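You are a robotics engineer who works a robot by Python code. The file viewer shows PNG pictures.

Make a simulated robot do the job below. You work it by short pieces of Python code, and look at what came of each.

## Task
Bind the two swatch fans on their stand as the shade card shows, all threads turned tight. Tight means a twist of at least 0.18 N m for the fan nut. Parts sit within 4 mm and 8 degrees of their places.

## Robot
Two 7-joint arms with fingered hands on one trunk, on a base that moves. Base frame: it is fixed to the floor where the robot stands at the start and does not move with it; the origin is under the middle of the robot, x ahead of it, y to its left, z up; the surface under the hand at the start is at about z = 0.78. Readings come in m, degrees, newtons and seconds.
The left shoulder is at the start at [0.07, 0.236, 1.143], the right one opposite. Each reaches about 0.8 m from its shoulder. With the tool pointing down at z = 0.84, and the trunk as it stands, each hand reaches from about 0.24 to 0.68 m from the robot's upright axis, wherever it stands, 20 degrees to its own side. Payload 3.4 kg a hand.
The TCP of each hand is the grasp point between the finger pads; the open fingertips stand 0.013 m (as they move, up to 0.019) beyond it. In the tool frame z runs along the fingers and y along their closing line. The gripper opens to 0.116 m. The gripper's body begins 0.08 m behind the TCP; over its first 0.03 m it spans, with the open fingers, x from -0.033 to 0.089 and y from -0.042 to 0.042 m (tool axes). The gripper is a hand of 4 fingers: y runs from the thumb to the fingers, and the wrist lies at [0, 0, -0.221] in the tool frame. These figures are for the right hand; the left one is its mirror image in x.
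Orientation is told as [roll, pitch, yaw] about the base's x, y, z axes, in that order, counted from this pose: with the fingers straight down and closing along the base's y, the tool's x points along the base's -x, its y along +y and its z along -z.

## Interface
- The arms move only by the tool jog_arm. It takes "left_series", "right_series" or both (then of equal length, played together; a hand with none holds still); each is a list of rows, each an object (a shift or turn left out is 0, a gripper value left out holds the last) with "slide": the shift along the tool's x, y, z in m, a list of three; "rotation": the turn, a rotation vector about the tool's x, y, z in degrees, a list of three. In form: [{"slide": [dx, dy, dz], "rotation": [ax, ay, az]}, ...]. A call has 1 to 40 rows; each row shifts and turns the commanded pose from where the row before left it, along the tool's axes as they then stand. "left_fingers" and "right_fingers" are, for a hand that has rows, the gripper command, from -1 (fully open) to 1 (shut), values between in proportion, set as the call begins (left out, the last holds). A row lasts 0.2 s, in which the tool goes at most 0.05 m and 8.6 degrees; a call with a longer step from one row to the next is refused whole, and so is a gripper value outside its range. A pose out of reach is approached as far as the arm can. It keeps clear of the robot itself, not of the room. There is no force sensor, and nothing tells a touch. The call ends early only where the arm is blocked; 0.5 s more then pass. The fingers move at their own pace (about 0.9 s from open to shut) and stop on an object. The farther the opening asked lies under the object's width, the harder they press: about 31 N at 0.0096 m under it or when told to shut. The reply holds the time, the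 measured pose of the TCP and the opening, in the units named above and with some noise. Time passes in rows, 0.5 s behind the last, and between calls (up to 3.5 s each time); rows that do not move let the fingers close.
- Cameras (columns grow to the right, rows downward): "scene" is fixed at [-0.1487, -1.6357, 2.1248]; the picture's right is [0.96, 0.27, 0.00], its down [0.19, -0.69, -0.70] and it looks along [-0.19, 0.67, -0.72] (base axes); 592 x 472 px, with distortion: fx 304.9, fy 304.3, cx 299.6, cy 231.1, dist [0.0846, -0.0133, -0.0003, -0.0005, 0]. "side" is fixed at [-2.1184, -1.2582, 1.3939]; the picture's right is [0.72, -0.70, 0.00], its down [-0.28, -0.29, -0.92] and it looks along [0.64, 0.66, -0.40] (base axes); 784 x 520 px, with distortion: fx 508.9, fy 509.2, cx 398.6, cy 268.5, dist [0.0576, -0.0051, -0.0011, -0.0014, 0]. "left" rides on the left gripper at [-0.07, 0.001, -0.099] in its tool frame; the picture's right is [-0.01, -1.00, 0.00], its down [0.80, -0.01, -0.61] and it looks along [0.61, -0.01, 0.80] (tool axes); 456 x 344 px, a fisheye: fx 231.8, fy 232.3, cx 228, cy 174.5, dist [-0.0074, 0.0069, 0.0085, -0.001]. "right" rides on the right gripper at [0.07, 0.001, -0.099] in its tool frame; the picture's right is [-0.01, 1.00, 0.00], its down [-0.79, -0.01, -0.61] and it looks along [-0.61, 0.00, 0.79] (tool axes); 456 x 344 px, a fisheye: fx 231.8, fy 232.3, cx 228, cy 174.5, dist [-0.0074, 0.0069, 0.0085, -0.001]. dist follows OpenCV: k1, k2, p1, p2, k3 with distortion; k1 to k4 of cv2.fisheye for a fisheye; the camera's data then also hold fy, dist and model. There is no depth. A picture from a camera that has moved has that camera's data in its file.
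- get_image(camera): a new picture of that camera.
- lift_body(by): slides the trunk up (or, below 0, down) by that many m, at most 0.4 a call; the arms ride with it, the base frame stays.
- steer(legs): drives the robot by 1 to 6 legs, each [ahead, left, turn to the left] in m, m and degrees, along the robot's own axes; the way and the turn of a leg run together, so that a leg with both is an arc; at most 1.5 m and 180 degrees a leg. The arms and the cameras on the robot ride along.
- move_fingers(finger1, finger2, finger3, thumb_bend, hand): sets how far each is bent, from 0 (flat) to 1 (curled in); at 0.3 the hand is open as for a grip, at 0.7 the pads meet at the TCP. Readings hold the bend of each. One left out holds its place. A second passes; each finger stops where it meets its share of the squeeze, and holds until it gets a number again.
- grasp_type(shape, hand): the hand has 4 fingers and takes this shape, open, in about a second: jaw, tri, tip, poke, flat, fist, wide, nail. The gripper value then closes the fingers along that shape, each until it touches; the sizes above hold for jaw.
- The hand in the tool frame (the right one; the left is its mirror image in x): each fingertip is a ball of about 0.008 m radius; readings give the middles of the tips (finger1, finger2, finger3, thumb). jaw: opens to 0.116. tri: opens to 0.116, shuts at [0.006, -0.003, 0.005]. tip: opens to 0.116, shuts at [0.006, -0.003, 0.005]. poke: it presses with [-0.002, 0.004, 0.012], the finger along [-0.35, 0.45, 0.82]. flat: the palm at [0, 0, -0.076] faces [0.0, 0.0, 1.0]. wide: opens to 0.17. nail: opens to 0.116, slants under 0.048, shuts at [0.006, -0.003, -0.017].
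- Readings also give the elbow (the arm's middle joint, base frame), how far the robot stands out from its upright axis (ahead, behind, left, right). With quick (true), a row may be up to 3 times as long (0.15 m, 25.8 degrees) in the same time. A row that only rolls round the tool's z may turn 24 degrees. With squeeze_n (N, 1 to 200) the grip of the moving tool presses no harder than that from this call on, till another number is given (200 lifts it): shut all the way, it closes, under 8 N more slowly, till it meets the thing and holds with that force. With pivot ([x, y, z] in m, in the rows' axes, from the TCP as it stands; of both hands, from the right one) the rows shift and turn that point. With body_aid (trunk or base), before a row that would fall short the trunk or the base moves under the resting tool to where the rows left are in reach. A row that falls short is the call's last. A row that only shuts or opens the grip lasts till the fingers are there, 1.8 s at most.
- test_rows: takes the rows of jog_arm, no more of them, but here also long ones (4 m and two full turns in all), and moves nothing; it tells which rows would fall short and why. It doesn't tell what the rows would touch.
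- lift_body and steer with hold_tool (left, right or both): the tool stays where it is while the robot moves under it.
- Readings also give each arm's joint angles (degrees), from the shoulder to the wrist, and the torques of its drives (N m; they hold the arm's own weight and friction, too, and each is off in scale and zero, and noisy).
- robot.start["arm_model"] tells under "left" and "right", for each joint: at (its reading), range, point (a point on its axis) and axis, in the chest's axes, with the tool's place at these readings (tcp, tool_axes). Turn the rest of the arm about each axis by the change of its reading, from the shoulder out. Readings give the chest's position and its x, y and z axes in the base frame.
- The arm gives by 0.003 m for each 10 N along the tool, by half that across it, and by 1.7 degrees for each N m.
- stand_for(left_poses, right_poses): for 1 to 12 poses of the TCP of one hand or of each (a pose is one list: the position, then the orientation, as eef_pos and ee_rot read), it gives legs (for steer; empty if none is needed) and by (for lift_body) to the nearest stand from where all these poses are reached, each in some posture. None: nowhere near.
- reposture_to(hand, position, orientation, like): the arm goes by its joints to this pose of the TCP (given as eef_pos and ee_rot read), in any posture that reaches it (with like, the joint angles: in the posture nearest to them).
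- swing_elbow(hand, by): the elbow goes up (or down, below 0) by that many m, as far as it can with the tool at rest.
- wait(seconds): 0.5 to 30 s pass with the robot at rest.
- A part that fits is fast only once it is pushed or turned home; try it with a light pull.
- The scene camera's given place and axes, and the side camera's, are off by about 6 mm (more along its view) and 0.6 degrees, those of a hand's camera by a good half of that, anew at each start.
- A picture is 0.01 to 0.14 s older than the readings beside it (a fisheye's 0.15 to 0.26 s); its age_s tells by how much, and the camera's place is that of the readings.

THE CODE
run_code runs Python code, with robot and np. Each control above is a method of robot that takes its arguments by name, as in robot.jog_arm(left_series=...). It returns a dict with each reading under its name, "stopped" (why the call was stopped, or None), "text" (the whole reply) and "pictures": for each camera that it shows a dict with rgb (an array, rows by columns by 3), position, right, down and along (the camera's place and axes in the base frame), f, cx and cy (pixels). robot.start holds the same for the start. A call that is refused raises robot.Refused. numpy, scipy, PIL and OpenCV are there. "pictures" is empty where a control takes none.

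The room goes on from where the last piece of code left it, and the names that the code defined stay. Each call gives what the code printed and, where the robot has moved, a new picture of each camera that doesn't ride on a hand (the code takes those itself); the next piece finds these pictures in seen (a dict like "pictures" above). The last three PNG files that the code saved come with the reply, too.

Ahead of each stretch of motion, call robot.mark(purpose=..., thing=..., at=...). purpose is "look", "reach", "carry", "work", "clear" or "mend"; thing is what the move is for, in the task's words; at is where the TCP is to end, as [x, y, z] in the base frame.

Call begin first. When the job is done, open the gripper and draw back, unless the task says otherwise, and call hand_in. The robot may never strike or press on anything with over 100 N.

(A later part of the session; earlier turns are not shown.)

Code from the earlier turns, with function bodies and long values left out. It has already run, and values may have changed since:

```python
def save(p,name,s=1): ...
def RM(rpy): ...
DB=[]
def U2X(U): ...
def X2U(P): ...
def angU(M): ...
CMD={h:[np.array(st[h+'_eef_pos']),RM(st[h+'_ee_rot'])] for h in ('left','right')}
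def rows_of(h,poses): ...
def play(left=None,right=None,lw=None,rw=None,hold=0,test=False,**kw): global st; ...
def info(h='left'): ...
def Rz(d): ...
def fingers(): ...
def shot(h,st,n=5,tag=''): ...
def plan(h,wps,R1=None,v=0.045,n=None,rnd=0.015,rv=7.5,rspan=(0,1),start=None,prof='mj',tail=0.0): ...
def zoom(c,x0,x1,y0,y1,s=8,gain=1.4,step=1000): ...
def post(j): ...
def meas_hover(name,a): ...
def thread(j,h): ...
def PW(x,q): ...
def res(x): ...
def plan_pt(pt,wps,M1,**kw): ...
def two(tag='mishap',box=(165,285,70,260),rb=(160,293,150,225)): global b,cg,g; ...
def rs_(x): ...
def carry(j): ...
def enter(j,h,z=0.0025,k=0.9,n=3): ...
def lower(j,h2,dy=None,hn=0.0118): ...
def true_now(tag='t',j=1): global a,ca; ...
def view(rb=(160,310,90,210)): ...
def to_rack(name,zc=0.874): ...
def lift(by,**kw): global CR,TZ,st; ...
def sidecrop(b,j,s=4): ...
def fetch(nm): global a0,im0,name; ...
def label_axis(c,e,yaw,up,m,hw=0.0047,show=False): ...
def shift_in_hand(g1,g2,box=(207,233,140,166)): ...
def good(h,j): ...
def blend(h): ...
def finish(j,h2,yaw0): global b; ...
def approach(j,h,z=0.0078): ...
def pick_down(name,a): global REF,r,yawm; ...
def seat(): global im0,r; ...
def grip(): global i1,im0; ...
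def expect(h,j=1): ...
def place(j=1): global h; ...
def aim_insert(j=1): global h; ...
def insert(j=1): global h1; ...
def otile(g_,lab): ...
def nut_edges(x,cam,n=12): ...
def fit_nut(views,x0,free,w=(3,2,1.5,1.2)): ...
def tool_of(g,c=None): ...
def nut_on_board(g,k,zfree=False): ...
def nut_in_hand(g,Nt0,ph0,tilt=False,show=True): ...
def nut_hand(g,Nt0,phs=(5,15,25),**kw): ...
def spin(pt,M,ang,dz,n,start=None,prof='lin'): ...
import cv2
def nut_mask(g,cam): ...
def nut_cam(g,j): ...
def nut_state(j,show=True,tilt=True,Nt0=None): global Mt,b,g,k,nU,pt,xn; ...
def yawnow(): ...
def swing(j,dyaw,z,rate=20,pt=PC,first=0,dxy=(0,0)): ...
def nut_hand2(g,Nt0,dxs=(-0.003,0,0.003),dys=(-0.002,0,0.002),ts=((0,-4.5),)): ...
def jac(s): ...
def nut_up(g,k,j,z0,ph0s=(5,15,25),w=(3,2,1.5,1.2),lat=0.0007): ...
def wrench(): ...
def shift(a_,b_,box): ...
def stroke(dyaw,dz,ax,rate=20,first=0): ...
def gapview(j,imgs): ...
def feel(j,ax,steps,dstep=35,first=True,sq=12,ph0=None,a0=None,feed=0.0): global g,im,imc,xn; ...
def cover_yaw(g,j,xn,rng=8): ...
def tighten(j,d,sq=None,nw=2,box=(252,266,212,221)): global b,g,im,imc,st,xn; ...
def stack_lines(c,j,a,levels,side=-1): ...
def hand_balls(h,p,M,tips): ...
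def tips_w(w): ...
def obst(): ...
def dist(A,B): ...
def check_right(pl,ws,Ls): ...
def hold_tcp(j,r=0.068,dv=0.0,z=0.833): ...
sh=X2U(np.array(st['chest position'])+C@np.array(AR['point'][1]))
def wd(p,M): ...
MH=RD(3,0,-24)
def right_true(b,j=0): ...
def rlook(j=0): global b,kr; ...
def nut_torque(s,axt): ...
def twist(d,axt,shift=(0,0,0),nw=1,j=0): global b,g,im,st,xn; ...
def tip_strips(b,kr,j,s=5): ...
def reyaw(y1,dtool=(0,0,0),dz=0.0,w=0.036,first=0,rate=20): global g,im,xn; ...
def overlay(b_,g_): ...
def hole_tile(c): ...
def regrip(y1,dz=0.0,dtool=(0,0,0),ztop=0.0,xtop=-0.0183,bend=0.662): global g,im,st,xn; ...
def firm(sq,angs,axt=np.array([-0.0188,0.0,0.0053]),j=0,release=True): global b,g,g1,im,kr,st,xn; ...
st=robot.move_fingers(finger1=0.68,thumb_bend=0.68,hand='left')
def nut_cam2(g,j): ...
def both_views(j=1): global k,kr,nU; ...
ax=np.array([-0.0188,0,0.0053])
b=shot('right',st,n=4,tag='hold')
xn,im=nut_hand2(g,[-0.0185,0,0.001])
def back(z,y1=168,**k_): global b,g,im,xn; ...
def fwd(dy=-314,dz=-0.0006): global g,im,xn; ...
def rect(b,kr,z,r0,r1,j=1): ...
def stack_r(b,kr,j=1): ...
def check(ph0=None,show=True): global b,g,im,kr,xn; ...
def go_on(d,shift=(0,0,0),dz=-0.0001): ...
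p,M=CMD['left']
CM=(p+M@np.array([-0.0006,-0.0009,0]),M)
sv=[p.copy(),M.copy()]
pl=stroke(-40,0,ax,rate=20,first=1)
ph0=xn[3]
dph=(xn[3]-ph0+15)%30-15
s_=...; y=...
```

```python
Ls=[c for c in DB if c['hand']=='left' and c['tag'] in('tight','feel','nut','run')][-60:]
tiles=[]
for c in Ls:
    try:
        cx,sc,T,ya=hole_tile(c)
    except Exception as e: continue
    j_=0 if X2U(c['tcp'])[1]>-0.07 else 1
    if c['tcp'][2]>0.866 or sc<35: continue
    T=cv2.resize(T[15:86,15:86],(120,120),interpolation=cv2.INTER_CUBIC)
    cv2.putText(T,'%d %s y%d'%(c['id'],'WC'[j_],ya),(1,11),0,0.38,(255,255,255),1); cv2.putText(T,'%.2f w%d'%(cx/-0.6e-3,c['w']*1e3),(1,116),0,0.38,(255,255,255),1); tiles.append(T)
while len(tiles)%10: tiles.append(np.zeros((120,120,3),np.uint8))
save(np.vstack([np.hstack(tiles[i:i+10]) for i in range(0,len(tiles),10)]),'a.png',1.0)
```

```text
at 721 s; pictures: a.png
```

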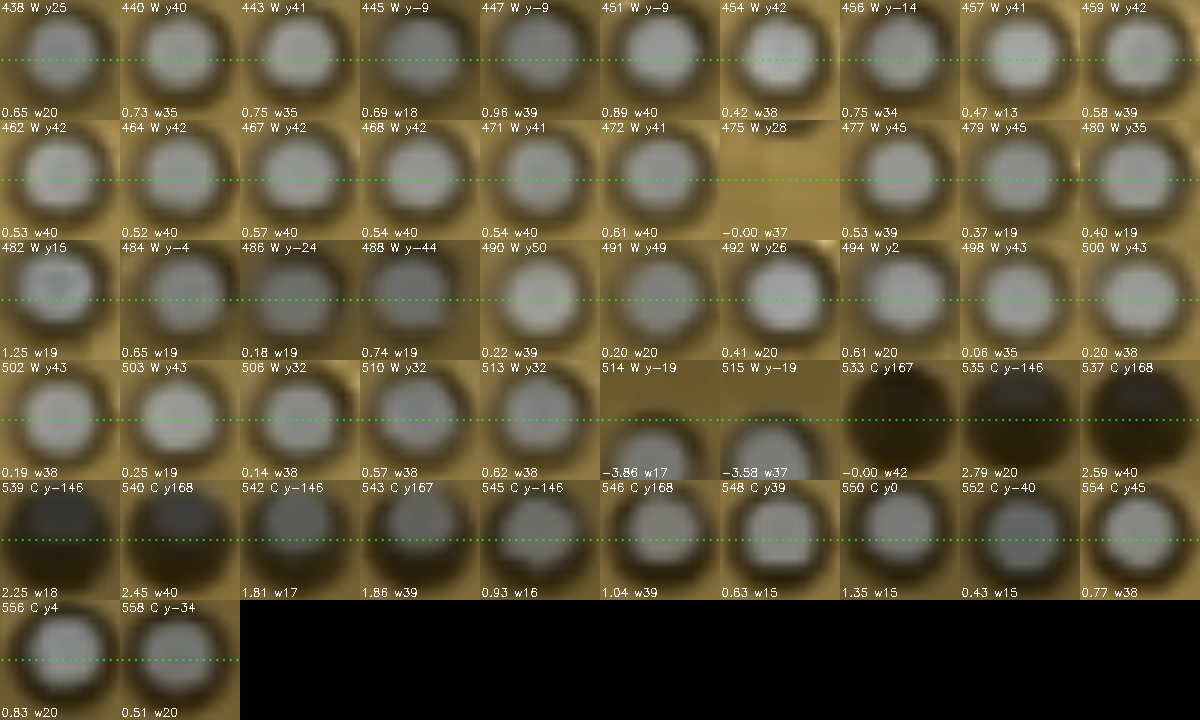

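```python
for c in DB[496:534]:
    print(c['id'],c['hand'],c['tag'],X2U(c['tcp']).round(4),angU(c['R']).round(0),c['w'])
ids=[498,502,506,510,513,514,515]
save(np.hstack([zoom(DB[i],180,260,90,180,2,1.3) for i in ids]),'a.png')
```

```text
496 left tight [ 0.563  -0.0252  0.8542] [ -0.   5. -22.] 0.0201
497 right hold [ 0.4958 -0.0358  0.8201] [ -0. -24.   3.] 0.0462
498 left tight [ 0.5697 -0.0456  0.8517] [-0.  5. 44.] 0.0358
499 left tight [ 0.5642 -0.0417  0.8631] [-0.  4. 44.] 0.0136
500 left tight [ 0.5681 -0.0461  0.8514] [-0.  5. 44.] 0.0385
501 right hold [ 0.4964 -0.0332  0.82  ] [  0. -24.   3.] 0.046
502 left tight [ 0.5691 -0.0444  0.8497] [-0.  5. 44.] 0.0385
503 left tight [ 0.5691 -0.0443  0.8496] [-0.  5. 44.] 0.0198
504 left tight [ 0.5651 -0.0418  0.8602] [-0.  4. 32.] 0.0149
505 right hold [ 0.4956 -0.0332  0.8213] [  0. -24.   3.] 0.0459
506 left tight [ 0.5659 -0.0412  0.8518] [-0.  5. 32.] 0.038
507 right hold [ 0.4971 -0.0327  0.8205] [  0. -24.   3.] 0.0459
508 right hold [ 0.4963 -0.036   0.8271] [  0. -24.   3.] 0.0471
509 right hold [ 0.4974 -0.0372  0.8256] [  0. -24.   3.] 0.055
510 left tight [ 0.5657 -0.0413  0.8517] [-0.  5. 32.] 0.038
511 right hold [ 0.4953 -0.0365  0.826 ] [  0. -24.   3.] 0.0462
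512 right hold [ 0.497  -0.0377  0.8264] [  0. -24.   3.] 0.0538
513 left tight [ 0.5657 -0.0413  0.8518] [-0.  5. 32.] 0.038
514 left tight [ 0.5657 -0.0259  0.8509] [ -0.   5. -20.] 0.0177
515 left tight [ 0.5656 -0.0262  0.8511] [ -0.   5. -20.] 0.0373
516 right hold [ 0.4969 -0.0376  0.8264] [  0. -24.   3.] 0.0538
517 left nutB [0.4947 0.0415 0.8202] [-0.  5. 99.] 0.0356
518 right hold [ 0.4724 -0.1139  0.8758] [  0. -24.   3.] 0.0651
519 left nutB [0.4965 0.0397 0.8046] [  0.   5. 102.] 0.0356
520 left nutB [0.4972 0.0407 0.8032] [  0.   5. 102.] 0.0356
521 left nutB [0.4965 0.0413 0.8061] [  0.   5. 102.] 0.0231
522 left nutB [0.4977 0.0406 0.8192] [ -0.   5. 102.] 0.0226
523 left nutB [ 0.587  -0.1305  0.8823] [ 0.  5. 98.] 0.0226
524 right hold [ 0.4729 -0.1135  0.8755] [  0. -24.   3.] 0.0651
525 left nutB [ 0.5895 -0.128   0.8817] [ 0.  5. 98.] 0.0226
526 right hold [ 0.473  -0.1136  0.8755] [  0. -24.   3.] 0.0651
527 left nutB [ 0.5885 -0.1295  0.8737] [ 0.  5. 98.] 0.0226
528 right hold [ 0.4733 -0.1135  0.8691] [  0. -24.   3.] 0.0651
529 left nut [ 0.5885 -0.1295  0.8737] [ 0.  5. 98.] 0.0226
530 right hold [ 0.4733 -0.1135  0.8691] [  0. -24.   3.] 0.0651
531 left nut [ 0.5877 -0.1288  0.8691] [ 0.  5. 98.] 0.0198
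532 right hold [ 0.4713 -0.1132  0.8612] [  0. -24.   3.] 0.0651
533 left nut [ 0.6002 -0.1162  0.8556] [  0.   4. 168.] 0.042
at 721 s; pictures: a.png
```

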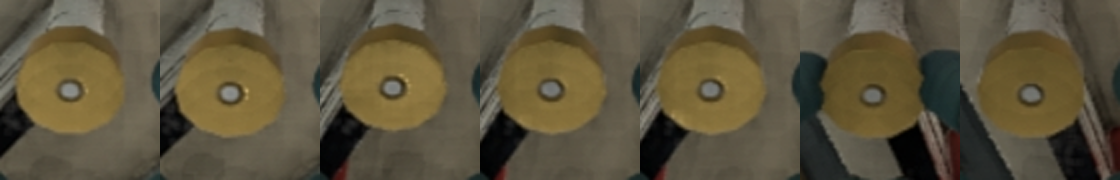

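```python
from scipy.optimize import least_squares
from scipy.special import erf
def tipfit(c):
    im=c['rgb'].astype(float); R_,G_,B_=im[...,0],im[...,1],im[...,2]
    gold=((R_-B_)>35)&(R_>G_)&(G_>B_+20); gold[:90]=0; gold[175:]=0; gold[:,:170]=0; gold[:,270:]=0
    n_,lab,stt,cen=cv2.connectedComponentsWithStats(gold.astype(np.uint8)); i=1+np.argmax(stt[1:,4]); m=(lab==i).astype(np.uint8)
    cnt=max(cv2.findContours(m,cv2.RETR_EXTERNAL,cv2.CHAIN_APPROX_NONE)[0],key=len); f=np.zeros_like(m); cv2.fillPoly(f,[cv2.convexHull(cnt)],1); f=cv2.erode(f,np.ones((15,15),np.uint8))
    ys,xs=np.nonzero((f>0)&(m==0))
    if len(xs)<10: return None
    x0,y0=np.median(xs),np.median(ys); X,Y=np.meshgrid(np.arange(int(x0)-11,int(x0)+12),np.arange(int(y0)-10,int(y0)+11)); L=(0.299*R_+0.587*G_+0.114*B_)[Y,X]
    def disc(cx,cy,r,a,s): d=np.hypot(X-cx,(Y-cy)/a); return 0.5*(1-erf((d-r)/s/1.414))
    def res(q,full=False):
        d1=disc(q[0],q[1],q[2],q[6],q[7]); d2=disc(q[0]+q[3],q[1]+q[4],q[5],q[6],q[7]); A=np.stack([1-d1,(1-d1)*(X-x0),(1-d1)*(Y-y0),d1-d1*d2,d1*d2],-1).reshape(-1,5); co=np.linalg.lstsq(A,L.ravel(),rcond=None)[0]
        return A@co-L.ravel()
    r=least_squares(res,[x0,y0,6.5,0,-0.5,4.5,0.88,0.7],bounds=([0,0,4,-3,-5,2,0.7,0.3],[456,344,9,3,3,7,1,1.5]),loss='soft_l1',f_scale=4)
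    return r.x,np.std(res(r.x))
for i in [438,440,443,447,451,454,459,462,464,468,472,477,479,480,482,484,486,488,490,491,492,494,498,500,502,503,506,510,513,514,515,540,543,545,546,548,550,552,554,556,558]:
    o=tipfit(DB[i])
    if o: q,e=o; print(i,'WC'[i>520],'yaw %4.0f'%angU(DB[i]['R'])[2],'c %.1f %.1f R %.2f r %.2f dx %.2f dy %.2f e %.1f'%(q[0],q[1],q[2],q[5],q[3],q[4],e))
```

```text
438 W yaw   25 c 217.0 129.8 R 7.06 r 4.24 dx -0.25 dy -0.45 e 2.9
440 W yaw   40 c 217.6 136.2 R 6.61 r 4.40 dx -0.45 dy -0.53 e 2.7
443 W yaw   42 c 216.9 136.7 R 6.79 r 4.46 dx -0.53 dy -0.56 e 2.8
447 W yaw  -10 c 216.4 136.0 R 6.63 r 4.31 dx -0.65 dy -0.39 e 3.1
451 W yaw  -10 c 219.1 135.4 R 7.12 r 4.19 dx -0.53 dy -0.30 e 3.9
454 W yaw   42 c 218.1 134.9 R 6.65 r 4.43 dx -0.24 dy -0.35 e 6.2
459 W yaw   42 c 218.6 133.8 R 6.89 r 4.30 dx -0.18 dy -0.49 e 5.0
462 W yaw   42 c 218.7 133.8 R 6.89 r 4.26 dx -0.27 dy -0.45 e 4.5
464 W yaw   42 c 217.3 131.7 R 6.59 r 4.57 dx -0.42 dy -0.49 e 4.6
468 W yaw   42 c 217.5 132.5 R 6.64 r 4.41 dx -0.25 dy -0.43 e 3.7
472 W yaw   42 c 216.3 135.3 R 6.95 r 4.27 dx -0.29 dy -0.53 e 3.3
477 W yaw   45 c 215.9 138.1 R 6.76 r 4.20 dx -0.23 dy -0.55 e 3.2
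479 W yaw   45 c 216.3 132.6 R 6.46 r 4.45 dx -0.44 dy -0.50 e 5.5
480 W yaw   35 c 216.3 133.8 R 6.71 r 4.31 dx -0.41 dy -0.40 e 4.2
482 W yaw   15 c 215.5 132.4 R 7.19 r 4.52 dx -0.35 dy -0.42 e 4.2
484 W yaw   -5 c 214.4 131.9 R 6.69 r 4.38 dx -0.72 dy -0.22 e 3.5
486 W yaw  -25 c 213.8 132.2 R 4.96 r 5.80 dx -0.40 dy 0.08 e 2.8
488 W yaw  -45 c 214.0 132.1 R 4.19 r 6.35 dx -0.18 dy 0.26 e 3.0
490 W yaw   50 c 216.9 135.9 R 4.56 r 6.59 dx -0.15 dy -0.26 e 3.3
491 W yaw   50 c 216.5 134.5 R 6.59 r 4.54 dx -0.38 dy -0.54 e 3.0
492 W yaw   26 c 215.3 132.1 R 7.03 r 4.45 dx -0.16 dy -0.15 e 5.7
494 W yaw    2 c 214.2 132.8 R 7.41 r 4.26 dx -0.29 dy -0.12 e 4.0
498 W yaw   44 c 214.5 134.9 R 6.92 r 4.31 dx -0.11 dy -0.04 e 3.2
500 W yaw   44 c 214.0 132.6 R 4.96 r 6.13 dx -0.09 dy -0.23 e 3.2
502 W yaw   44 c 214.7 136.4 R 6.46 r 4.63 dx -0.31 dy -0.14 e 4.4
503 W yaw   44 c 215.2 137.4 R 6.64 r 4.69 dx -0.25 dy -0.38 e 3.3
506 W yaw   32 c 215.9 133.5 R 6.93 r 4.19 dx -0.27 dy -0.06 e 4.1
510 W yaw   32 c 215.1 134.7 R 6.96 r 4.50 dx -0.35 dy -0.44 e 3.3
513 W yaw   32 c 214.9 134.9 R 6.84 r 4.39 dx -0.36 dy -0.44 e 3.4
514 W yaw  -20 c 216.1 137.4 R 7.02 r 4.36 dx -0.42 dy -0.04 e 2.7
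515 W yaw  -20 c 215.1 137.2 R 6.76 r 4.46 dx -0.22 dy -0.42 e 2.9
540 C yaw  168 c 216.3 135.9 R 6.69 r 4.56 dx 0.71 dy -3.71 e 2.1
543 C yaw  168 c 216.4 133.3 R 6.77 r 4.33 dx 0.24 dy -2.32 e 2.0
545 C yaw -146 c 215.3 133.8 R 6.86 r 4.41 dx 0.15 dy -1.04 e 2.4
546 C yaw  168 c 215.4 133.1 R 6.52 r 4.34 dx 0.19 dy -1.06 e 2.8
548 C yaw   40 c 216.0 134.0 R 6.63 r 4.29 dx 0.07 dy -0.66 e 3.4
550 C yaw   -0 c 215.8 133.4 R 6.74 r 4.12 dx 0.07 dy -0.66 e 2.4
552 C yaw  -40 c 215.7 133.8 R 6.56 r 4.31 dx 0.06 dy -0.65 e 1.9
554 C yaw   45 c 218.4 133.5 R 6.93 r 4.41 dx 0.01 dy -0.64 e 2.6
556 C yaw    5 c 216.7 136.8 R 6.95 r 4.35 dx 0.02 dy -0.59 e 2.9
558 C yaw  -35 c 217.1 135.2 R 7.03 r 4.27 dx 0.01 dy -0.49 e 2.2
at 721 s; pictures: none, as the robot has not moved
```

```python
print(sh, st['right_joint angles'])
for i in (507,508,509,511,512,516):
    c=DB[i]; print(i,c['cmd'].round(4),X2U(c['tcp']).round(4),(c['tips']*1e3).round(1).tolist())
print(hold_tcp(1,r=0.069,dv=-0.001))
save(np.hstack([zoom(DB[i],150,300,40,230,2,2.0)[::-1,::-1] for i in (507,508,509,511,516)]),'a.png')
kr,_=right_true(b,1); save(tip_strips(b,kr,1),'b.png',1.2)
```

```text
[ 0.1984 -0.2949  1.1425] [43.2, 28.5, -69.6, 138.1, -149.0, 113.1, 170.8]
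507 [ 0.4956 -0.0325  0.8197] [ 0.4971 -0.0327  0.8205] [[19.3, 19.4, 5.2], [-19.0, 16.1, 5.2], [-19.3, -41.0, 5.2], [19.3, -40.8, 3.5]]
508 [ 0.4956 -0.0367  0.8259] [ 0.4963 -0.036   0.8271] [[19.0, 21.2, 5.1], [-19.0, 16.1, 5.2], [-19.3, -41.0, 5.2], [19.3, -40.8, 3.5]]
509 [ 0.4956 -0.0367  0.8259] [ 0.4974 -0.0372  0.8256] [[18.7, 29.3, 5.5], [-19.3, 28.0, 4.7], [-19.3, -41.0, 5.2], [19.3, -40.8, 3.5]]
511 [ 0.4956 -0.0367  0.8259] [ 0.4953 -0.0365  0.826 ] [[18.3, 20.1, 5.8], [-19.3, 28.0, 4.7], [-19.3, -41.0, 5.2], [19.3, -40.8, 3.5]]
512 [ 0.4956 -0.0367  0.8259] [ 0.497  -0.0377  0.8264] [[19.4, 27.9, 4.8], [-19.3, 28.0, 4.7], [-19.3, -41.0, 5.2], [19.3, -40.8, 3.5]]
516 [ 0.4956 -0.0367  0.8259] [ 0.4969 -0.0376  0.8264] [[19.4, 27.9, 4.8], [-19.3, 28.0, 4.7], [-19.3, -41.0, 5.2], [19.3, -40.8, 3.5]]
[ 0.4937 -0.1131  0.8295]
right true-cmd [-3.1 -0.7  2.1] ang [ -0.4 -23.8   3.8] fit 0.26
[[-128.8, 36.9, 851.7], [-94.2, 40.2, 865.6], [-88.2, -42.2, 866.9], [-124.1, -44.4, 852.9]]
at 721 s; pictures: a.png, b.png
```

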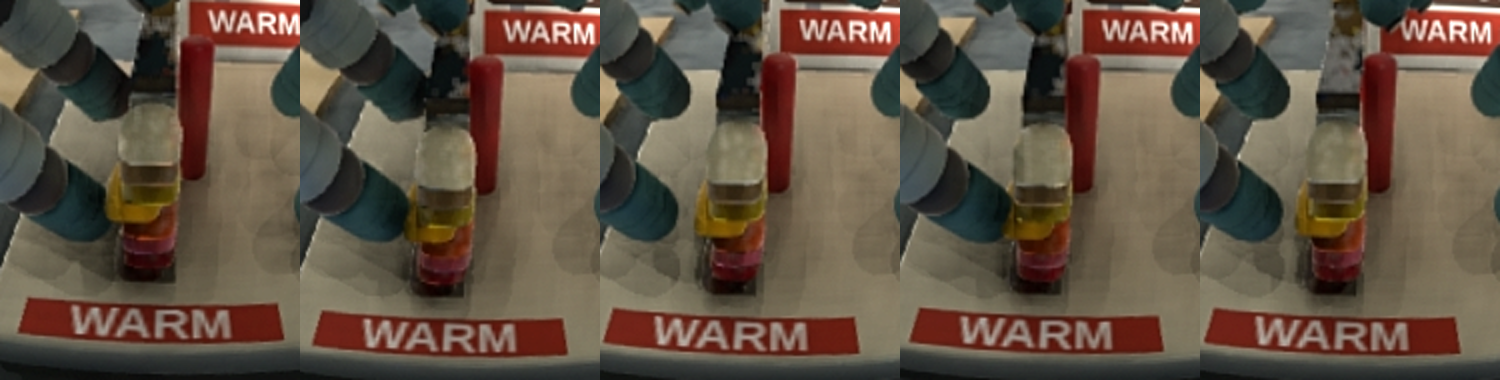

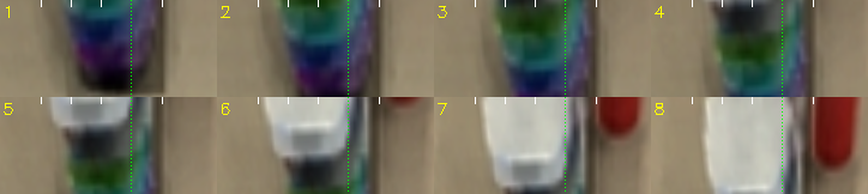

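```python
sh=np.array([0.1984,-0.2949,1.1425])
print('chest',st['chest position'] if 'chest position' in st else [k_ for k_ in st if 'chest' in k_])
tgt=np.array([0.4954,-0.1167,0.8257])
plL=swing(1,36-yawnow(),0.8459,rate=20,first=1,dxy=(0.0006,-0.0006))
plR=plan('right',[tgt],MH,n=len(plL)+1,prof='ss')
print(len(plL),len(plR),wd(*plR[-1]))
O=obst()
for (pl_,Ml_),(pr_,Mr_) in zip(plL+[plL[-1]],plR):
    A=hand_balls('left',pl_,Ml_,tips_w(0.038)); B=hand_balls('right',pr_+U2X(np.array([-0.001,0,0.002])),Mr_,st['right_fingertips']); print(round(dist(A,B)*1e3,1),round(dist(B,O)*1e3,1),end=' | ')
r=robot.test_rows(right_series=rows_of('right',plR)); print(r['text'][:300])
```

```text
chest [0.1033, -0.0993, 1.1299]
7 8 0.293684020156194
25.2 29.5 | 23.9 26.6 | 23.3 23.1 | 24.1 20.3 | 23.1 18.8 | 21.3 17.9 | 20.1 16.8 | 19.3 16.4 | every row is in reach
right fingertips at the last pose, as now bent (base frame): [[0.425, -0.232, 0.814], [0.459, -0.242, 0.829], [0.436, -0.321, 0.829], [0.402, -0.311, 0.814]]
at 721 s; pictures: scene, side
```

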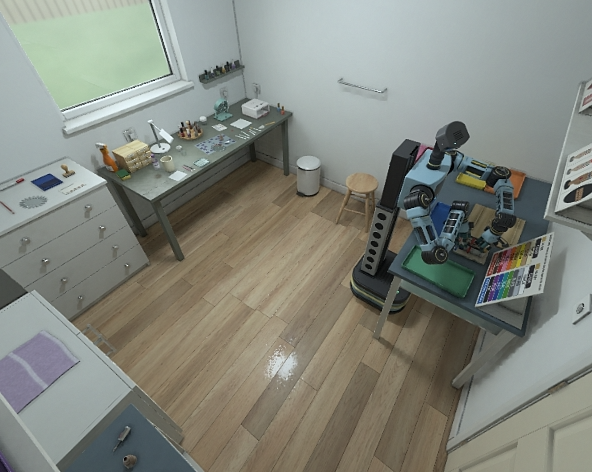

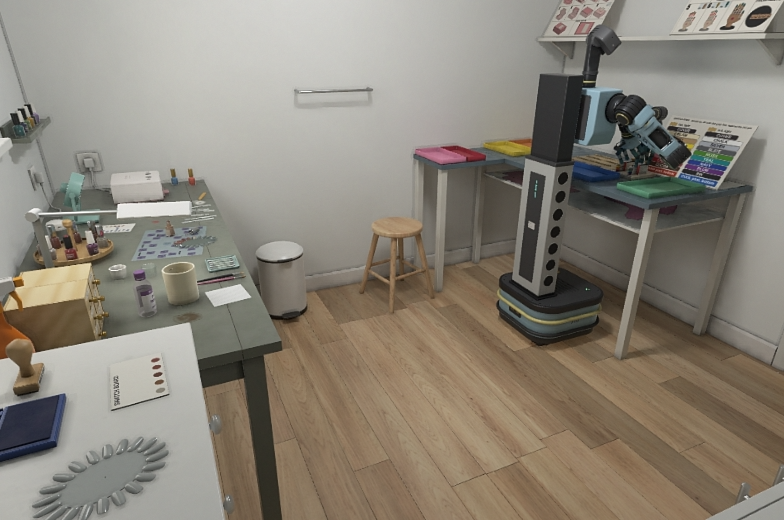

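```python
robot.mark(purpose='reach',thing='swatch sticks of the COOL fan',at=list(map(float,plR[-1][0])))
play(plL,plR,lw=0.038,quick=True); info(); info('right')
g=shot('left',st,n=5,tag='tight'); xn,im=nut_hand2(g,[-0.018,0,0.0005],dxs=(-0.002,0,0.002)); print('world phase %.1f'%((xn[3]+angU(RM(st['left_ee_rot']))[2])%30),tipfit(g)[0].round(2))
b=shot('right',st,n=6,tag='hold'); kr,dR=right_true(b,1); print(stack_r(b,kr),st['right_joint torques'])
save(tip_strips(b,kr,1),'b.png',1.2)
save(np.hstack([zoom(g,150,290,70,260,3,1.3),zoom(b,150,300,40,230,3,2.0)[::-1,::-1]]),'a.png')
```

```text
t 723.0 left U [ 0.5681 -0.1216  0.8513] ang [ 0.1  4.9 35.9] err mm [ 0.5  1.1 -1.2] w 0.0395 bend [0.57, 0.57, 0.57, 0.56]
t 723.0 right U [ 0.4966 -0.1174  0.8252] ang [  0.1 -23.8   3.1] err mm [ 1.2 -0.7 -0.5] w 0.0651 bend [0.48, 0.47, 0.47, 0.48]
nut in tool [-18.1  -1.2   0.1] phase 18.6 tilt [-0.7 -3.7] fit 0.15 sc 73
world phase 24.5 [218.44 135.69   6.88  -0.05  -0.57   4.33   0.85   0.72]
right true-cmd [-3.5 -1.5  1.2] ang [  0.3 -23.8   3.7] fit 0.14
[[-105.5, 32.6, 815.4], [-70.9, 35.8, 829.2], [-64.7, -46.6, 829.7], [-100.6, -48.7, 815.7]]
[ 2.1  0.6  0.9 -0.3  2. ] [6.65, 0.38, 4.62, 3.45, -0.22, -0.21, -0.11]
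at 723 s; pictures: scene, side, b.png, a.png
```

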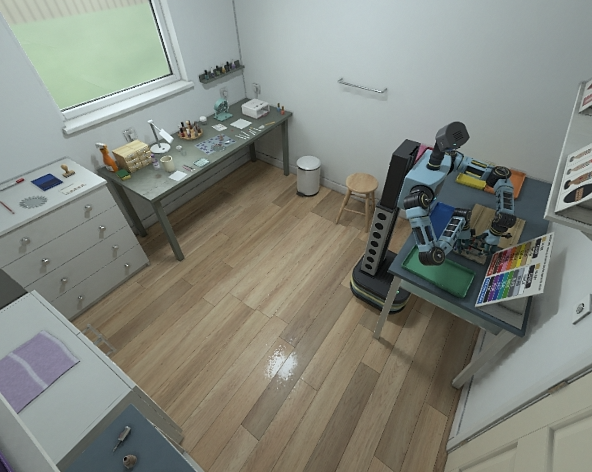

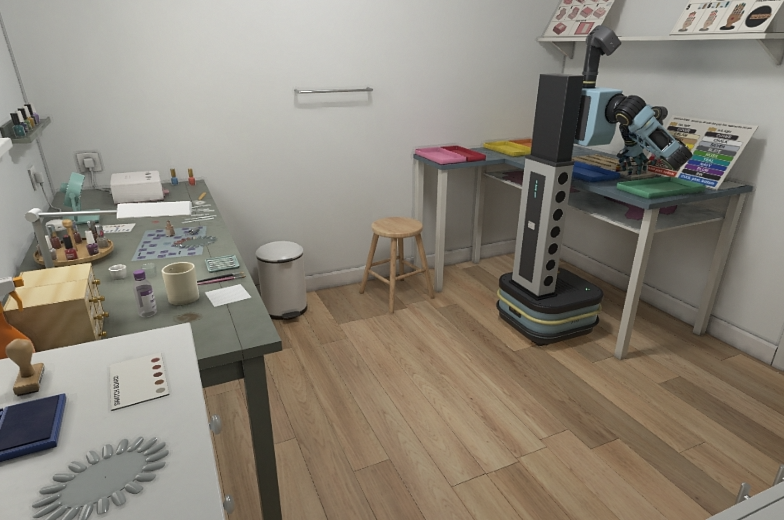

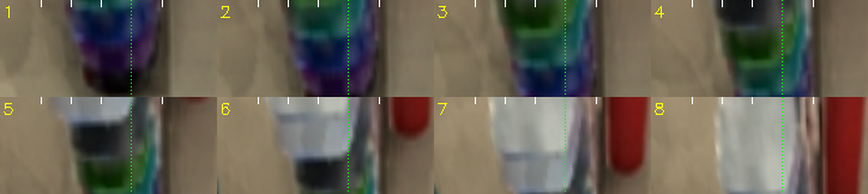

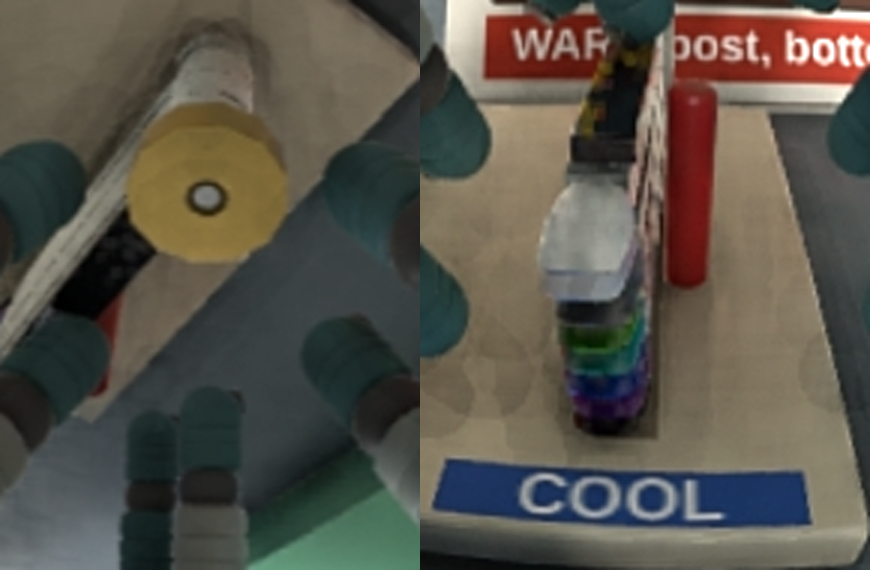

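```python
robot.mark(purpose='work',thing='swatch sticks of the COOL fan',at=list(map(float,CMD['right'][0])))
def rpush(f1,f2):
    global st,b,kr,g,xn,im
    st=robot.move_fingers(finger1=f1,finger2=f2,hand='right'); print(st['t'],st['stopped'],st['right_bend'],(np.array(st['right_fingertips'])*1e3).round(1).tolist()[:2],st['right_joint torques'])
    b=shot('right',st,n=6,tag='hold'); kr,dR=right_true(b,1); print(stack_r(b,kr))
    g=shot('left',st,n=5,tag='tight'); xn,im=nut_hand2(g,[-0.018,0,0.0005],dxs=(-0.002,0,0.002)); print('world phase %.1f'%((xn[3]+angU(RM(st['left_ee_rot']))[2])%30),tipfit(g)[0].round(2))
    save(tip_strips(b,kr,1),'b.png',1.2)
    save(np.hstack([zoom(g,150,290,70,260,3,1.3),zoom(b,150,300,40,230,3,2.0)[::-1,::-1]]),'a.png')
rpush(0.622,0.657)
```

```text
724.4 None [0.61, 0.62, 0.47, 0.48] [[19.2, 20.8, 2.3], [-19.1, 19.8, 4.8]] [7.29, 0.05, 4.5, 3.24, -0.29, -0.01, -0.11]
right true-cmd [-2.3 -2.1  0.3] ang [  0.3 -23.2   3.6] fit 0.18
[[-104.0, 12.2, 816.5], [-67.8, 13.5, 829.2], [-63.5, -47.2, 828.6], [-99.6, -49.2, 815.0]]
[ 1.   0.5  0.6 -0.4  2.3]
nut in tool [-17.9  -1.5   0.6] phase 19.8 tilt [ 0.  -3.2] fit 0.14 sc 75
world phase 25.5 [219.12 135.6    6.93   0.01  -0.45   4.39   0.84   0.74]
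at 725 s; pictures: scene, side, b.png, a.png
```

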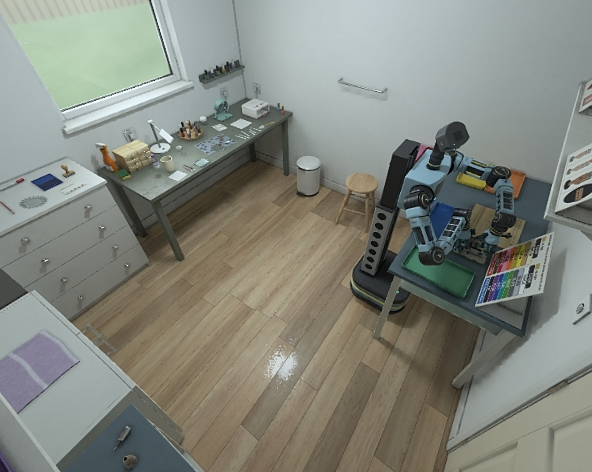

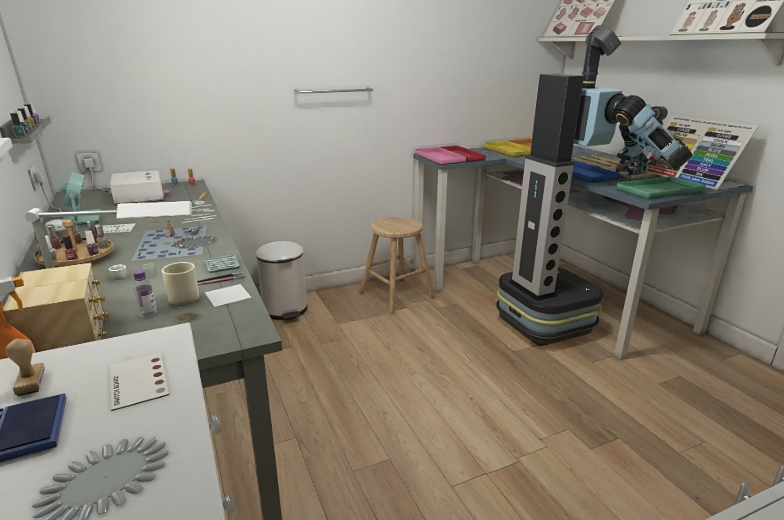

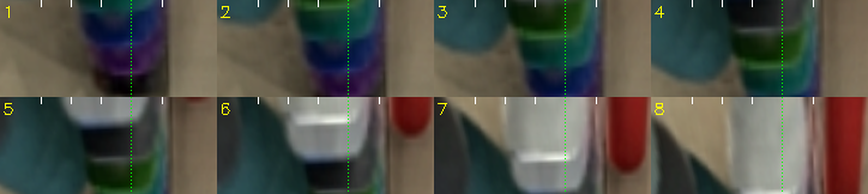

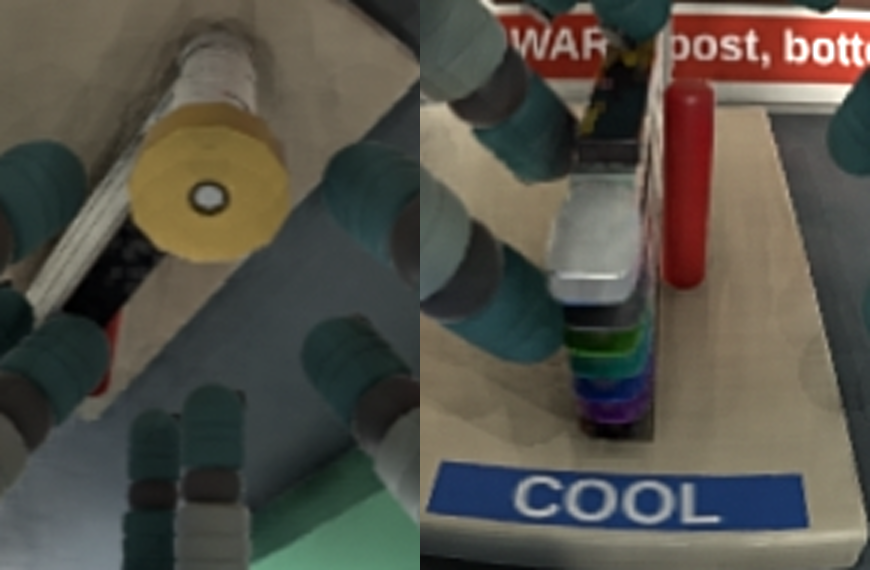

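```python
rpush(0.658,0.70)
```

```text
729.6 None [0.63, 0.67, 0.47, 0.48] [[18.8, 16.8, 4.4], [-19.6, 11.4, 5.1]] [6.9, 3.1, 4.09, 1.1, -0.56, 1.08, -0.01]
right true-cmd [-3.4  0.1  1.9] ang [  0.5 -24.1   3.9] fit 0.14
[[-103.5, 10.5, 816.0], [-67.9, 7.5, 831.0], [-64.4, -44.8, 830.5], [-100.3, -47.1, 816.2]]
[-0.8 -1.6 -0.7 -0.5 -0.6]
nut in tool [-17.8  -2.3   0.7] phase 20.0 tilt [-0.2 -3.3] fit 0.19 sc 72
world phase 25.7 [220.68 135.78   6.8    0.14  -0.38   4.25   0.86   0.67]
at 730 s; pictures: scene, side, b.png, a.png
```

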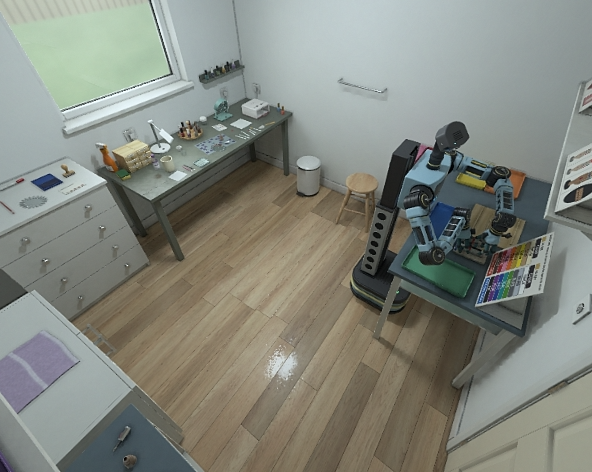

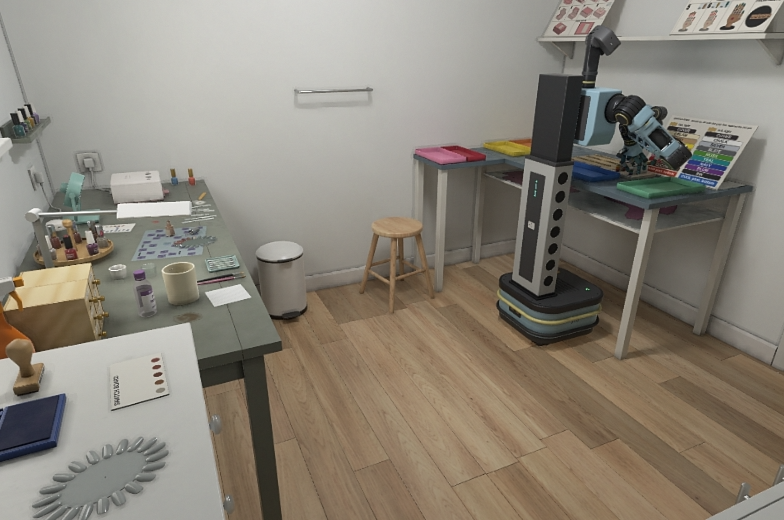

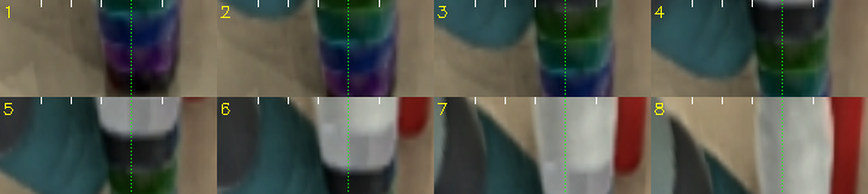

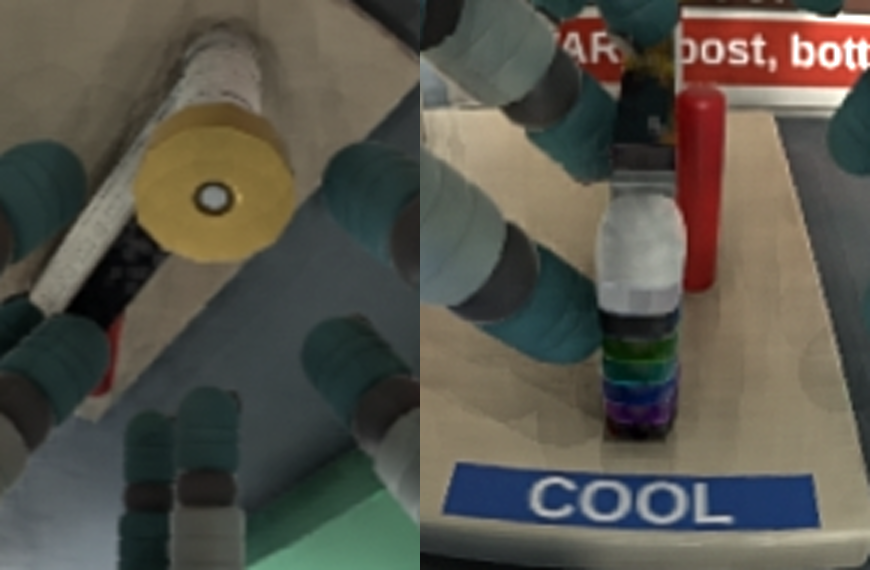

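```python
robot.mark(purpose='clear',thing='swatch sticks of the COOL fan',at=list(map(float,CMD['right'][0])))
rpush(0.49,0.49); info()
```

```text
731.6 None [0.49, 0.53, 0.47, 0.48] [[20.4, 37.8, 4.7], [-18.8, 32.2, 4.9]] [7.11, -0.31, 4.39, 3.63, -0.24, -0.14, -0.08]
right true-cmd [-2.4 -1.7  0.9] ang [ -0.2 -23.6   3.7] fit 0.20
[[-105.2, 29.5, 814.0], [-68.9, 26.2, 829.6], [-63.7, -46.8, 829.7], [-99.7, -48.9, 815.8]]
[-0.2  0.  -0.4  4.6 -1.2]
nut in tool [-18.2  -1.1  -0. ] phase 19.3 tilt [-0.2 -3.9] fit 0.19 sc 67
world phase 25.0 [218.25 135.72   6.8    0.11  -0.57   4.3    0.86   0.7 ]
t 731.6 left U [ 0.5665 -0.1216  0.8521] ang [ 0.1  4.8 35.7] err mm [-1.   1.1 -0.4] w 0.0395 bend [0.57, 0.57, 0.57, 0.56]
at 732 s; pictures: scene, side, b.png, a.png
```

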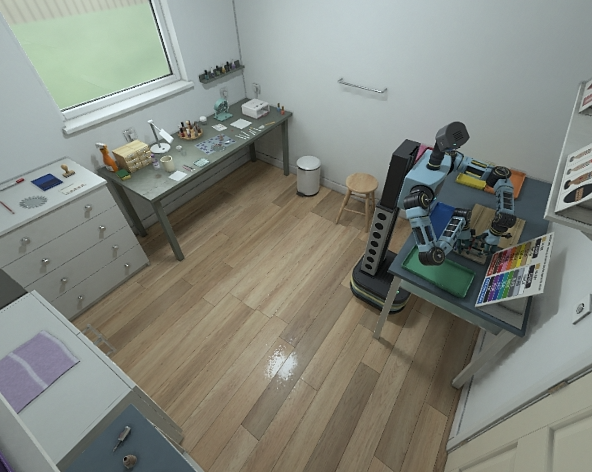

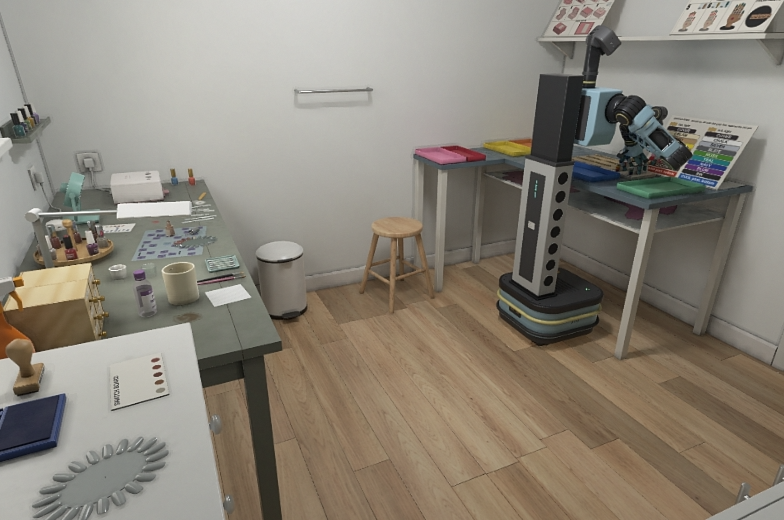

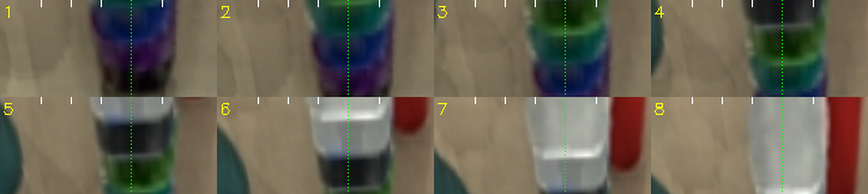

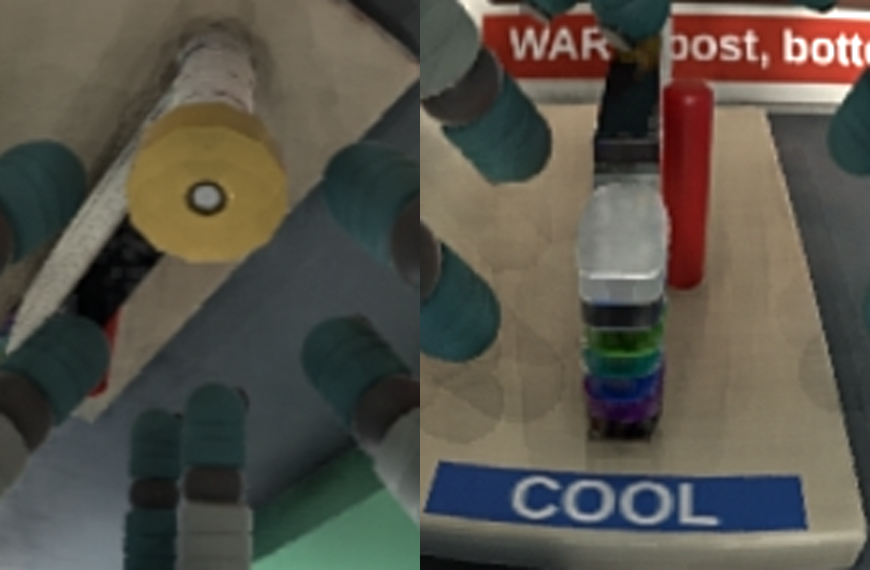

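```python
axt=np.array([-0.0188,0.0,0.0053]); p,M=CMD['left']; o=p+M@axt
robot.mark(purpose='work',thing='fan nut',at=list(map(float,o-(Rz(-52)@M)@axt)))
print('open',nut_torque(st,axt).round(2),st['left_joint torques'][6])
play([tuple(CMD['left'])],lw=0.012,squeeze_n=16)
y=nut_torque(st,axt); print(st['t'],'closed',y.round(2),fingers(),st['left_joint torques'][6])
if y[2]<8:
    play([(o-(Rz(-a_)@M)@axt,Rz(-a_)@M) for a_ in (12,32,52)],quick=True)
    y=nut_torque(st,axt); print(st['t'],'twisted',y.round(2),'j7',st['left_joint torques'][6],fingers()); info()
    g1=shot('left',st,n=3,tag='tight'); b1=shot('right',st,n=3,tag='hold')
    if y[3]>0.22 or y[2]>8:
        p,M=CMD['left']; play(([(p+[0,0,0.010],M)]*4+[(p+[0,0,0.005],M)] if y[2]>8 else [])+[(p,M)],lw=0.038); info(); print('released',nut_torque(st,axt).round(2),st['left_joint torques'][6])
    x1,_=nut_hand2(g1,[-0.018,0,0.0005],dxs=(-0.002,0,0.002))
g=shot('left',st,n=6,tag='tight'); xn,im=nut_hand2(g,[-0.018,0,0.0005],dxs=(-0.002,0,0.002)); print('world phase %.1f'%((xn[3]+angU(RM(st['left_ee_rot']))[2])%30),tipfit(g)[0].round(2))
b=shot('right',st,n=6,tag='hold'); kr,dR=right_true(b,1); print(stack_r(b,kr))
save(tip_strips(b,kr,1),'b.png',1.2)
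save(np.hstack([zoom(g1,150,290,70,260,3,1.3),zoom(g,150,290,70,260,3,1.3),zoom(b,150,300,40,230,3,2.0)[::-1,::-1]]),'a.png')
```

```text
open [0.6  0.49 0.06 0.09] -0.09
732.9 closed [ 0.47 -1.58 -1.63 -0.17] [[17.0, 3.8], [6.2, 0.6], [-4.7, -0.8], [-18.3, 4.2]] 0.2
734.2 twisted [-1.53 -0.05 -0.15 -0.06] j7 0.07 [[17.0, 3.8], [7.4, 1.0], [-5.2, 0.6], [-17.7, 2.9]]
t 734.2 left U [ 0.5624 -0.1051  0.8539] ang [ -0.3   5.  -15.9] err mm [-2.3  1.8  1.4] w 0.0197 bend [0.64, 0.71, 0.72, 0.62]
nut in tool [-18.9  -0.5   2.1] phase 23.8 tilt [-2.5 -3.2] fit 0.19 sc 48
nut in tool [-19.1   0.1   2. ] phase 27.4 tilt [ 3.9 -2.2] fit 0.15 sc 45
world phase 11.5 [216.47 132.26   6.7   -0.13  -0.48   4.6    0.84   0.9 ]
right true-cmd [-1.9 -2.8 -0.2] ang [  0.7 -24.    3.6] fit 0.16
[[-103.4, 30.0, 814.4], [-68.7, 31.6, 829.4], [-63.1, -47.8, 828.2], [-99.0, -49.9, 814.0]]
[-0.7 -0.4 -0.8  4.5 -1.2]
at 734 s; pictures: scene, side, b.png, a.png
```

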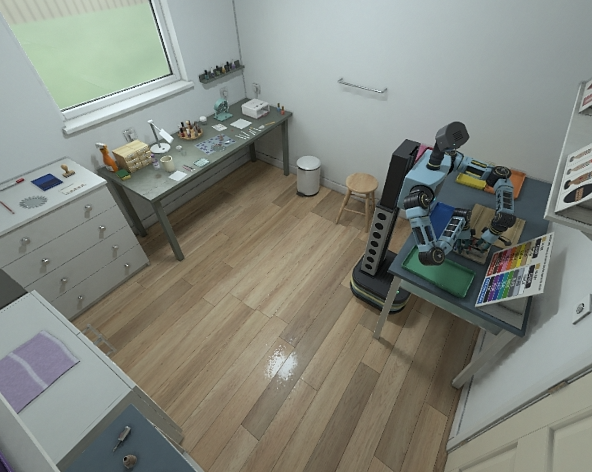

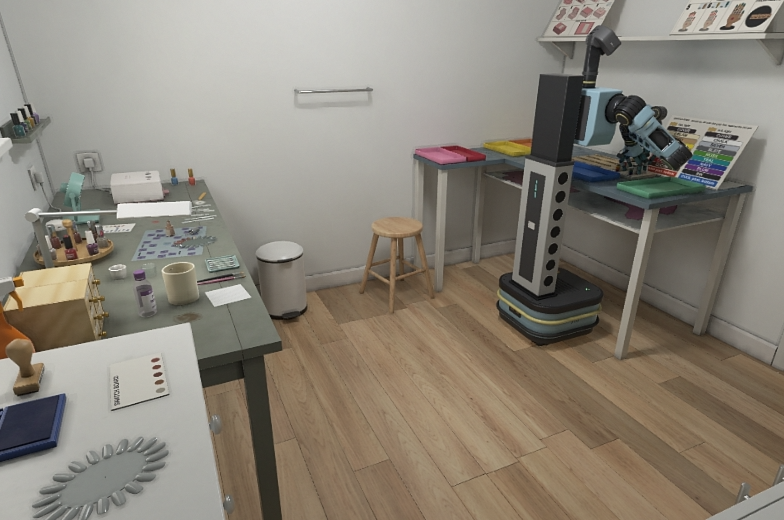

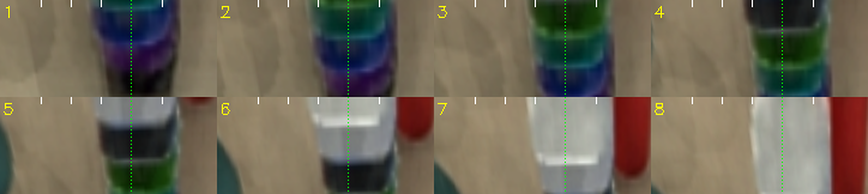

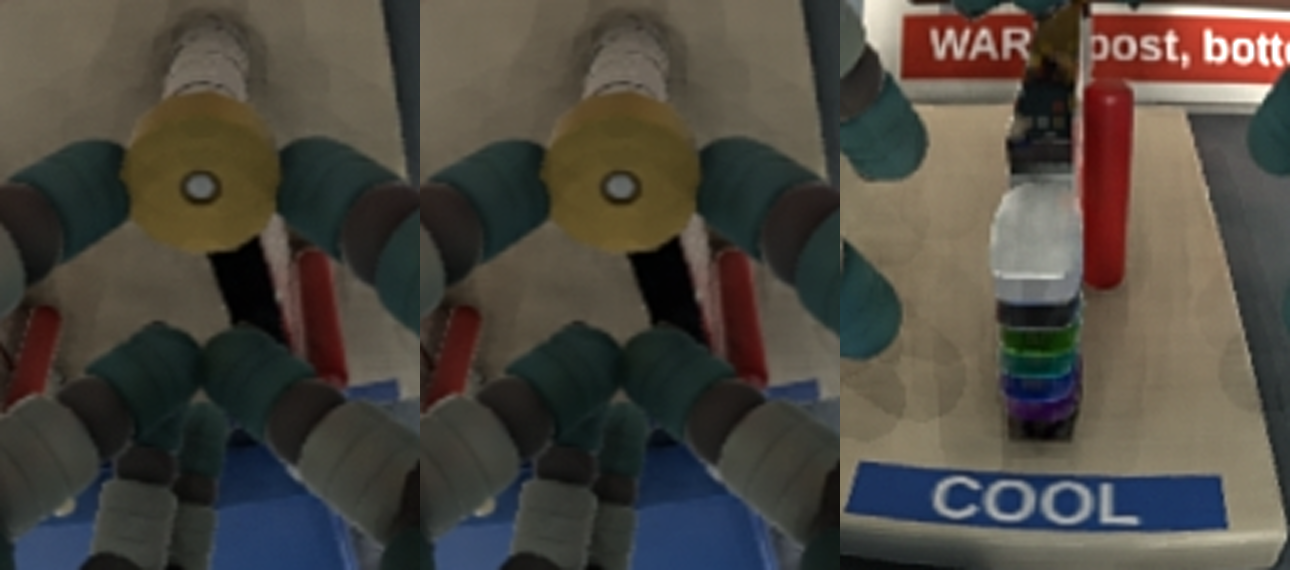

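```python
ax=axt.copy()
y,s_=go_on(28,shift=(0.0003,-0.0003,0),dz=-0.0005)
print(st['left_joint torques'])
```

```text
t 735.4 yaw -44 (-43.5) nut [-22.1   0.4   2. ] ph 12.5 sc 36 tip 5.46 j7 -0.18 F,T [-10.57  10.05   1.5    0.18] stack [-1.3 -0.7 -0.9  4.4 -1.5] [[17.0, 3.8], [-16.3, 4.5]] ez 0.7
[11.79, -1.45, 9.64, -2.12, -1.91, -3.01, -0.18]
at 735 s; pictures: scene, side, b.png
```

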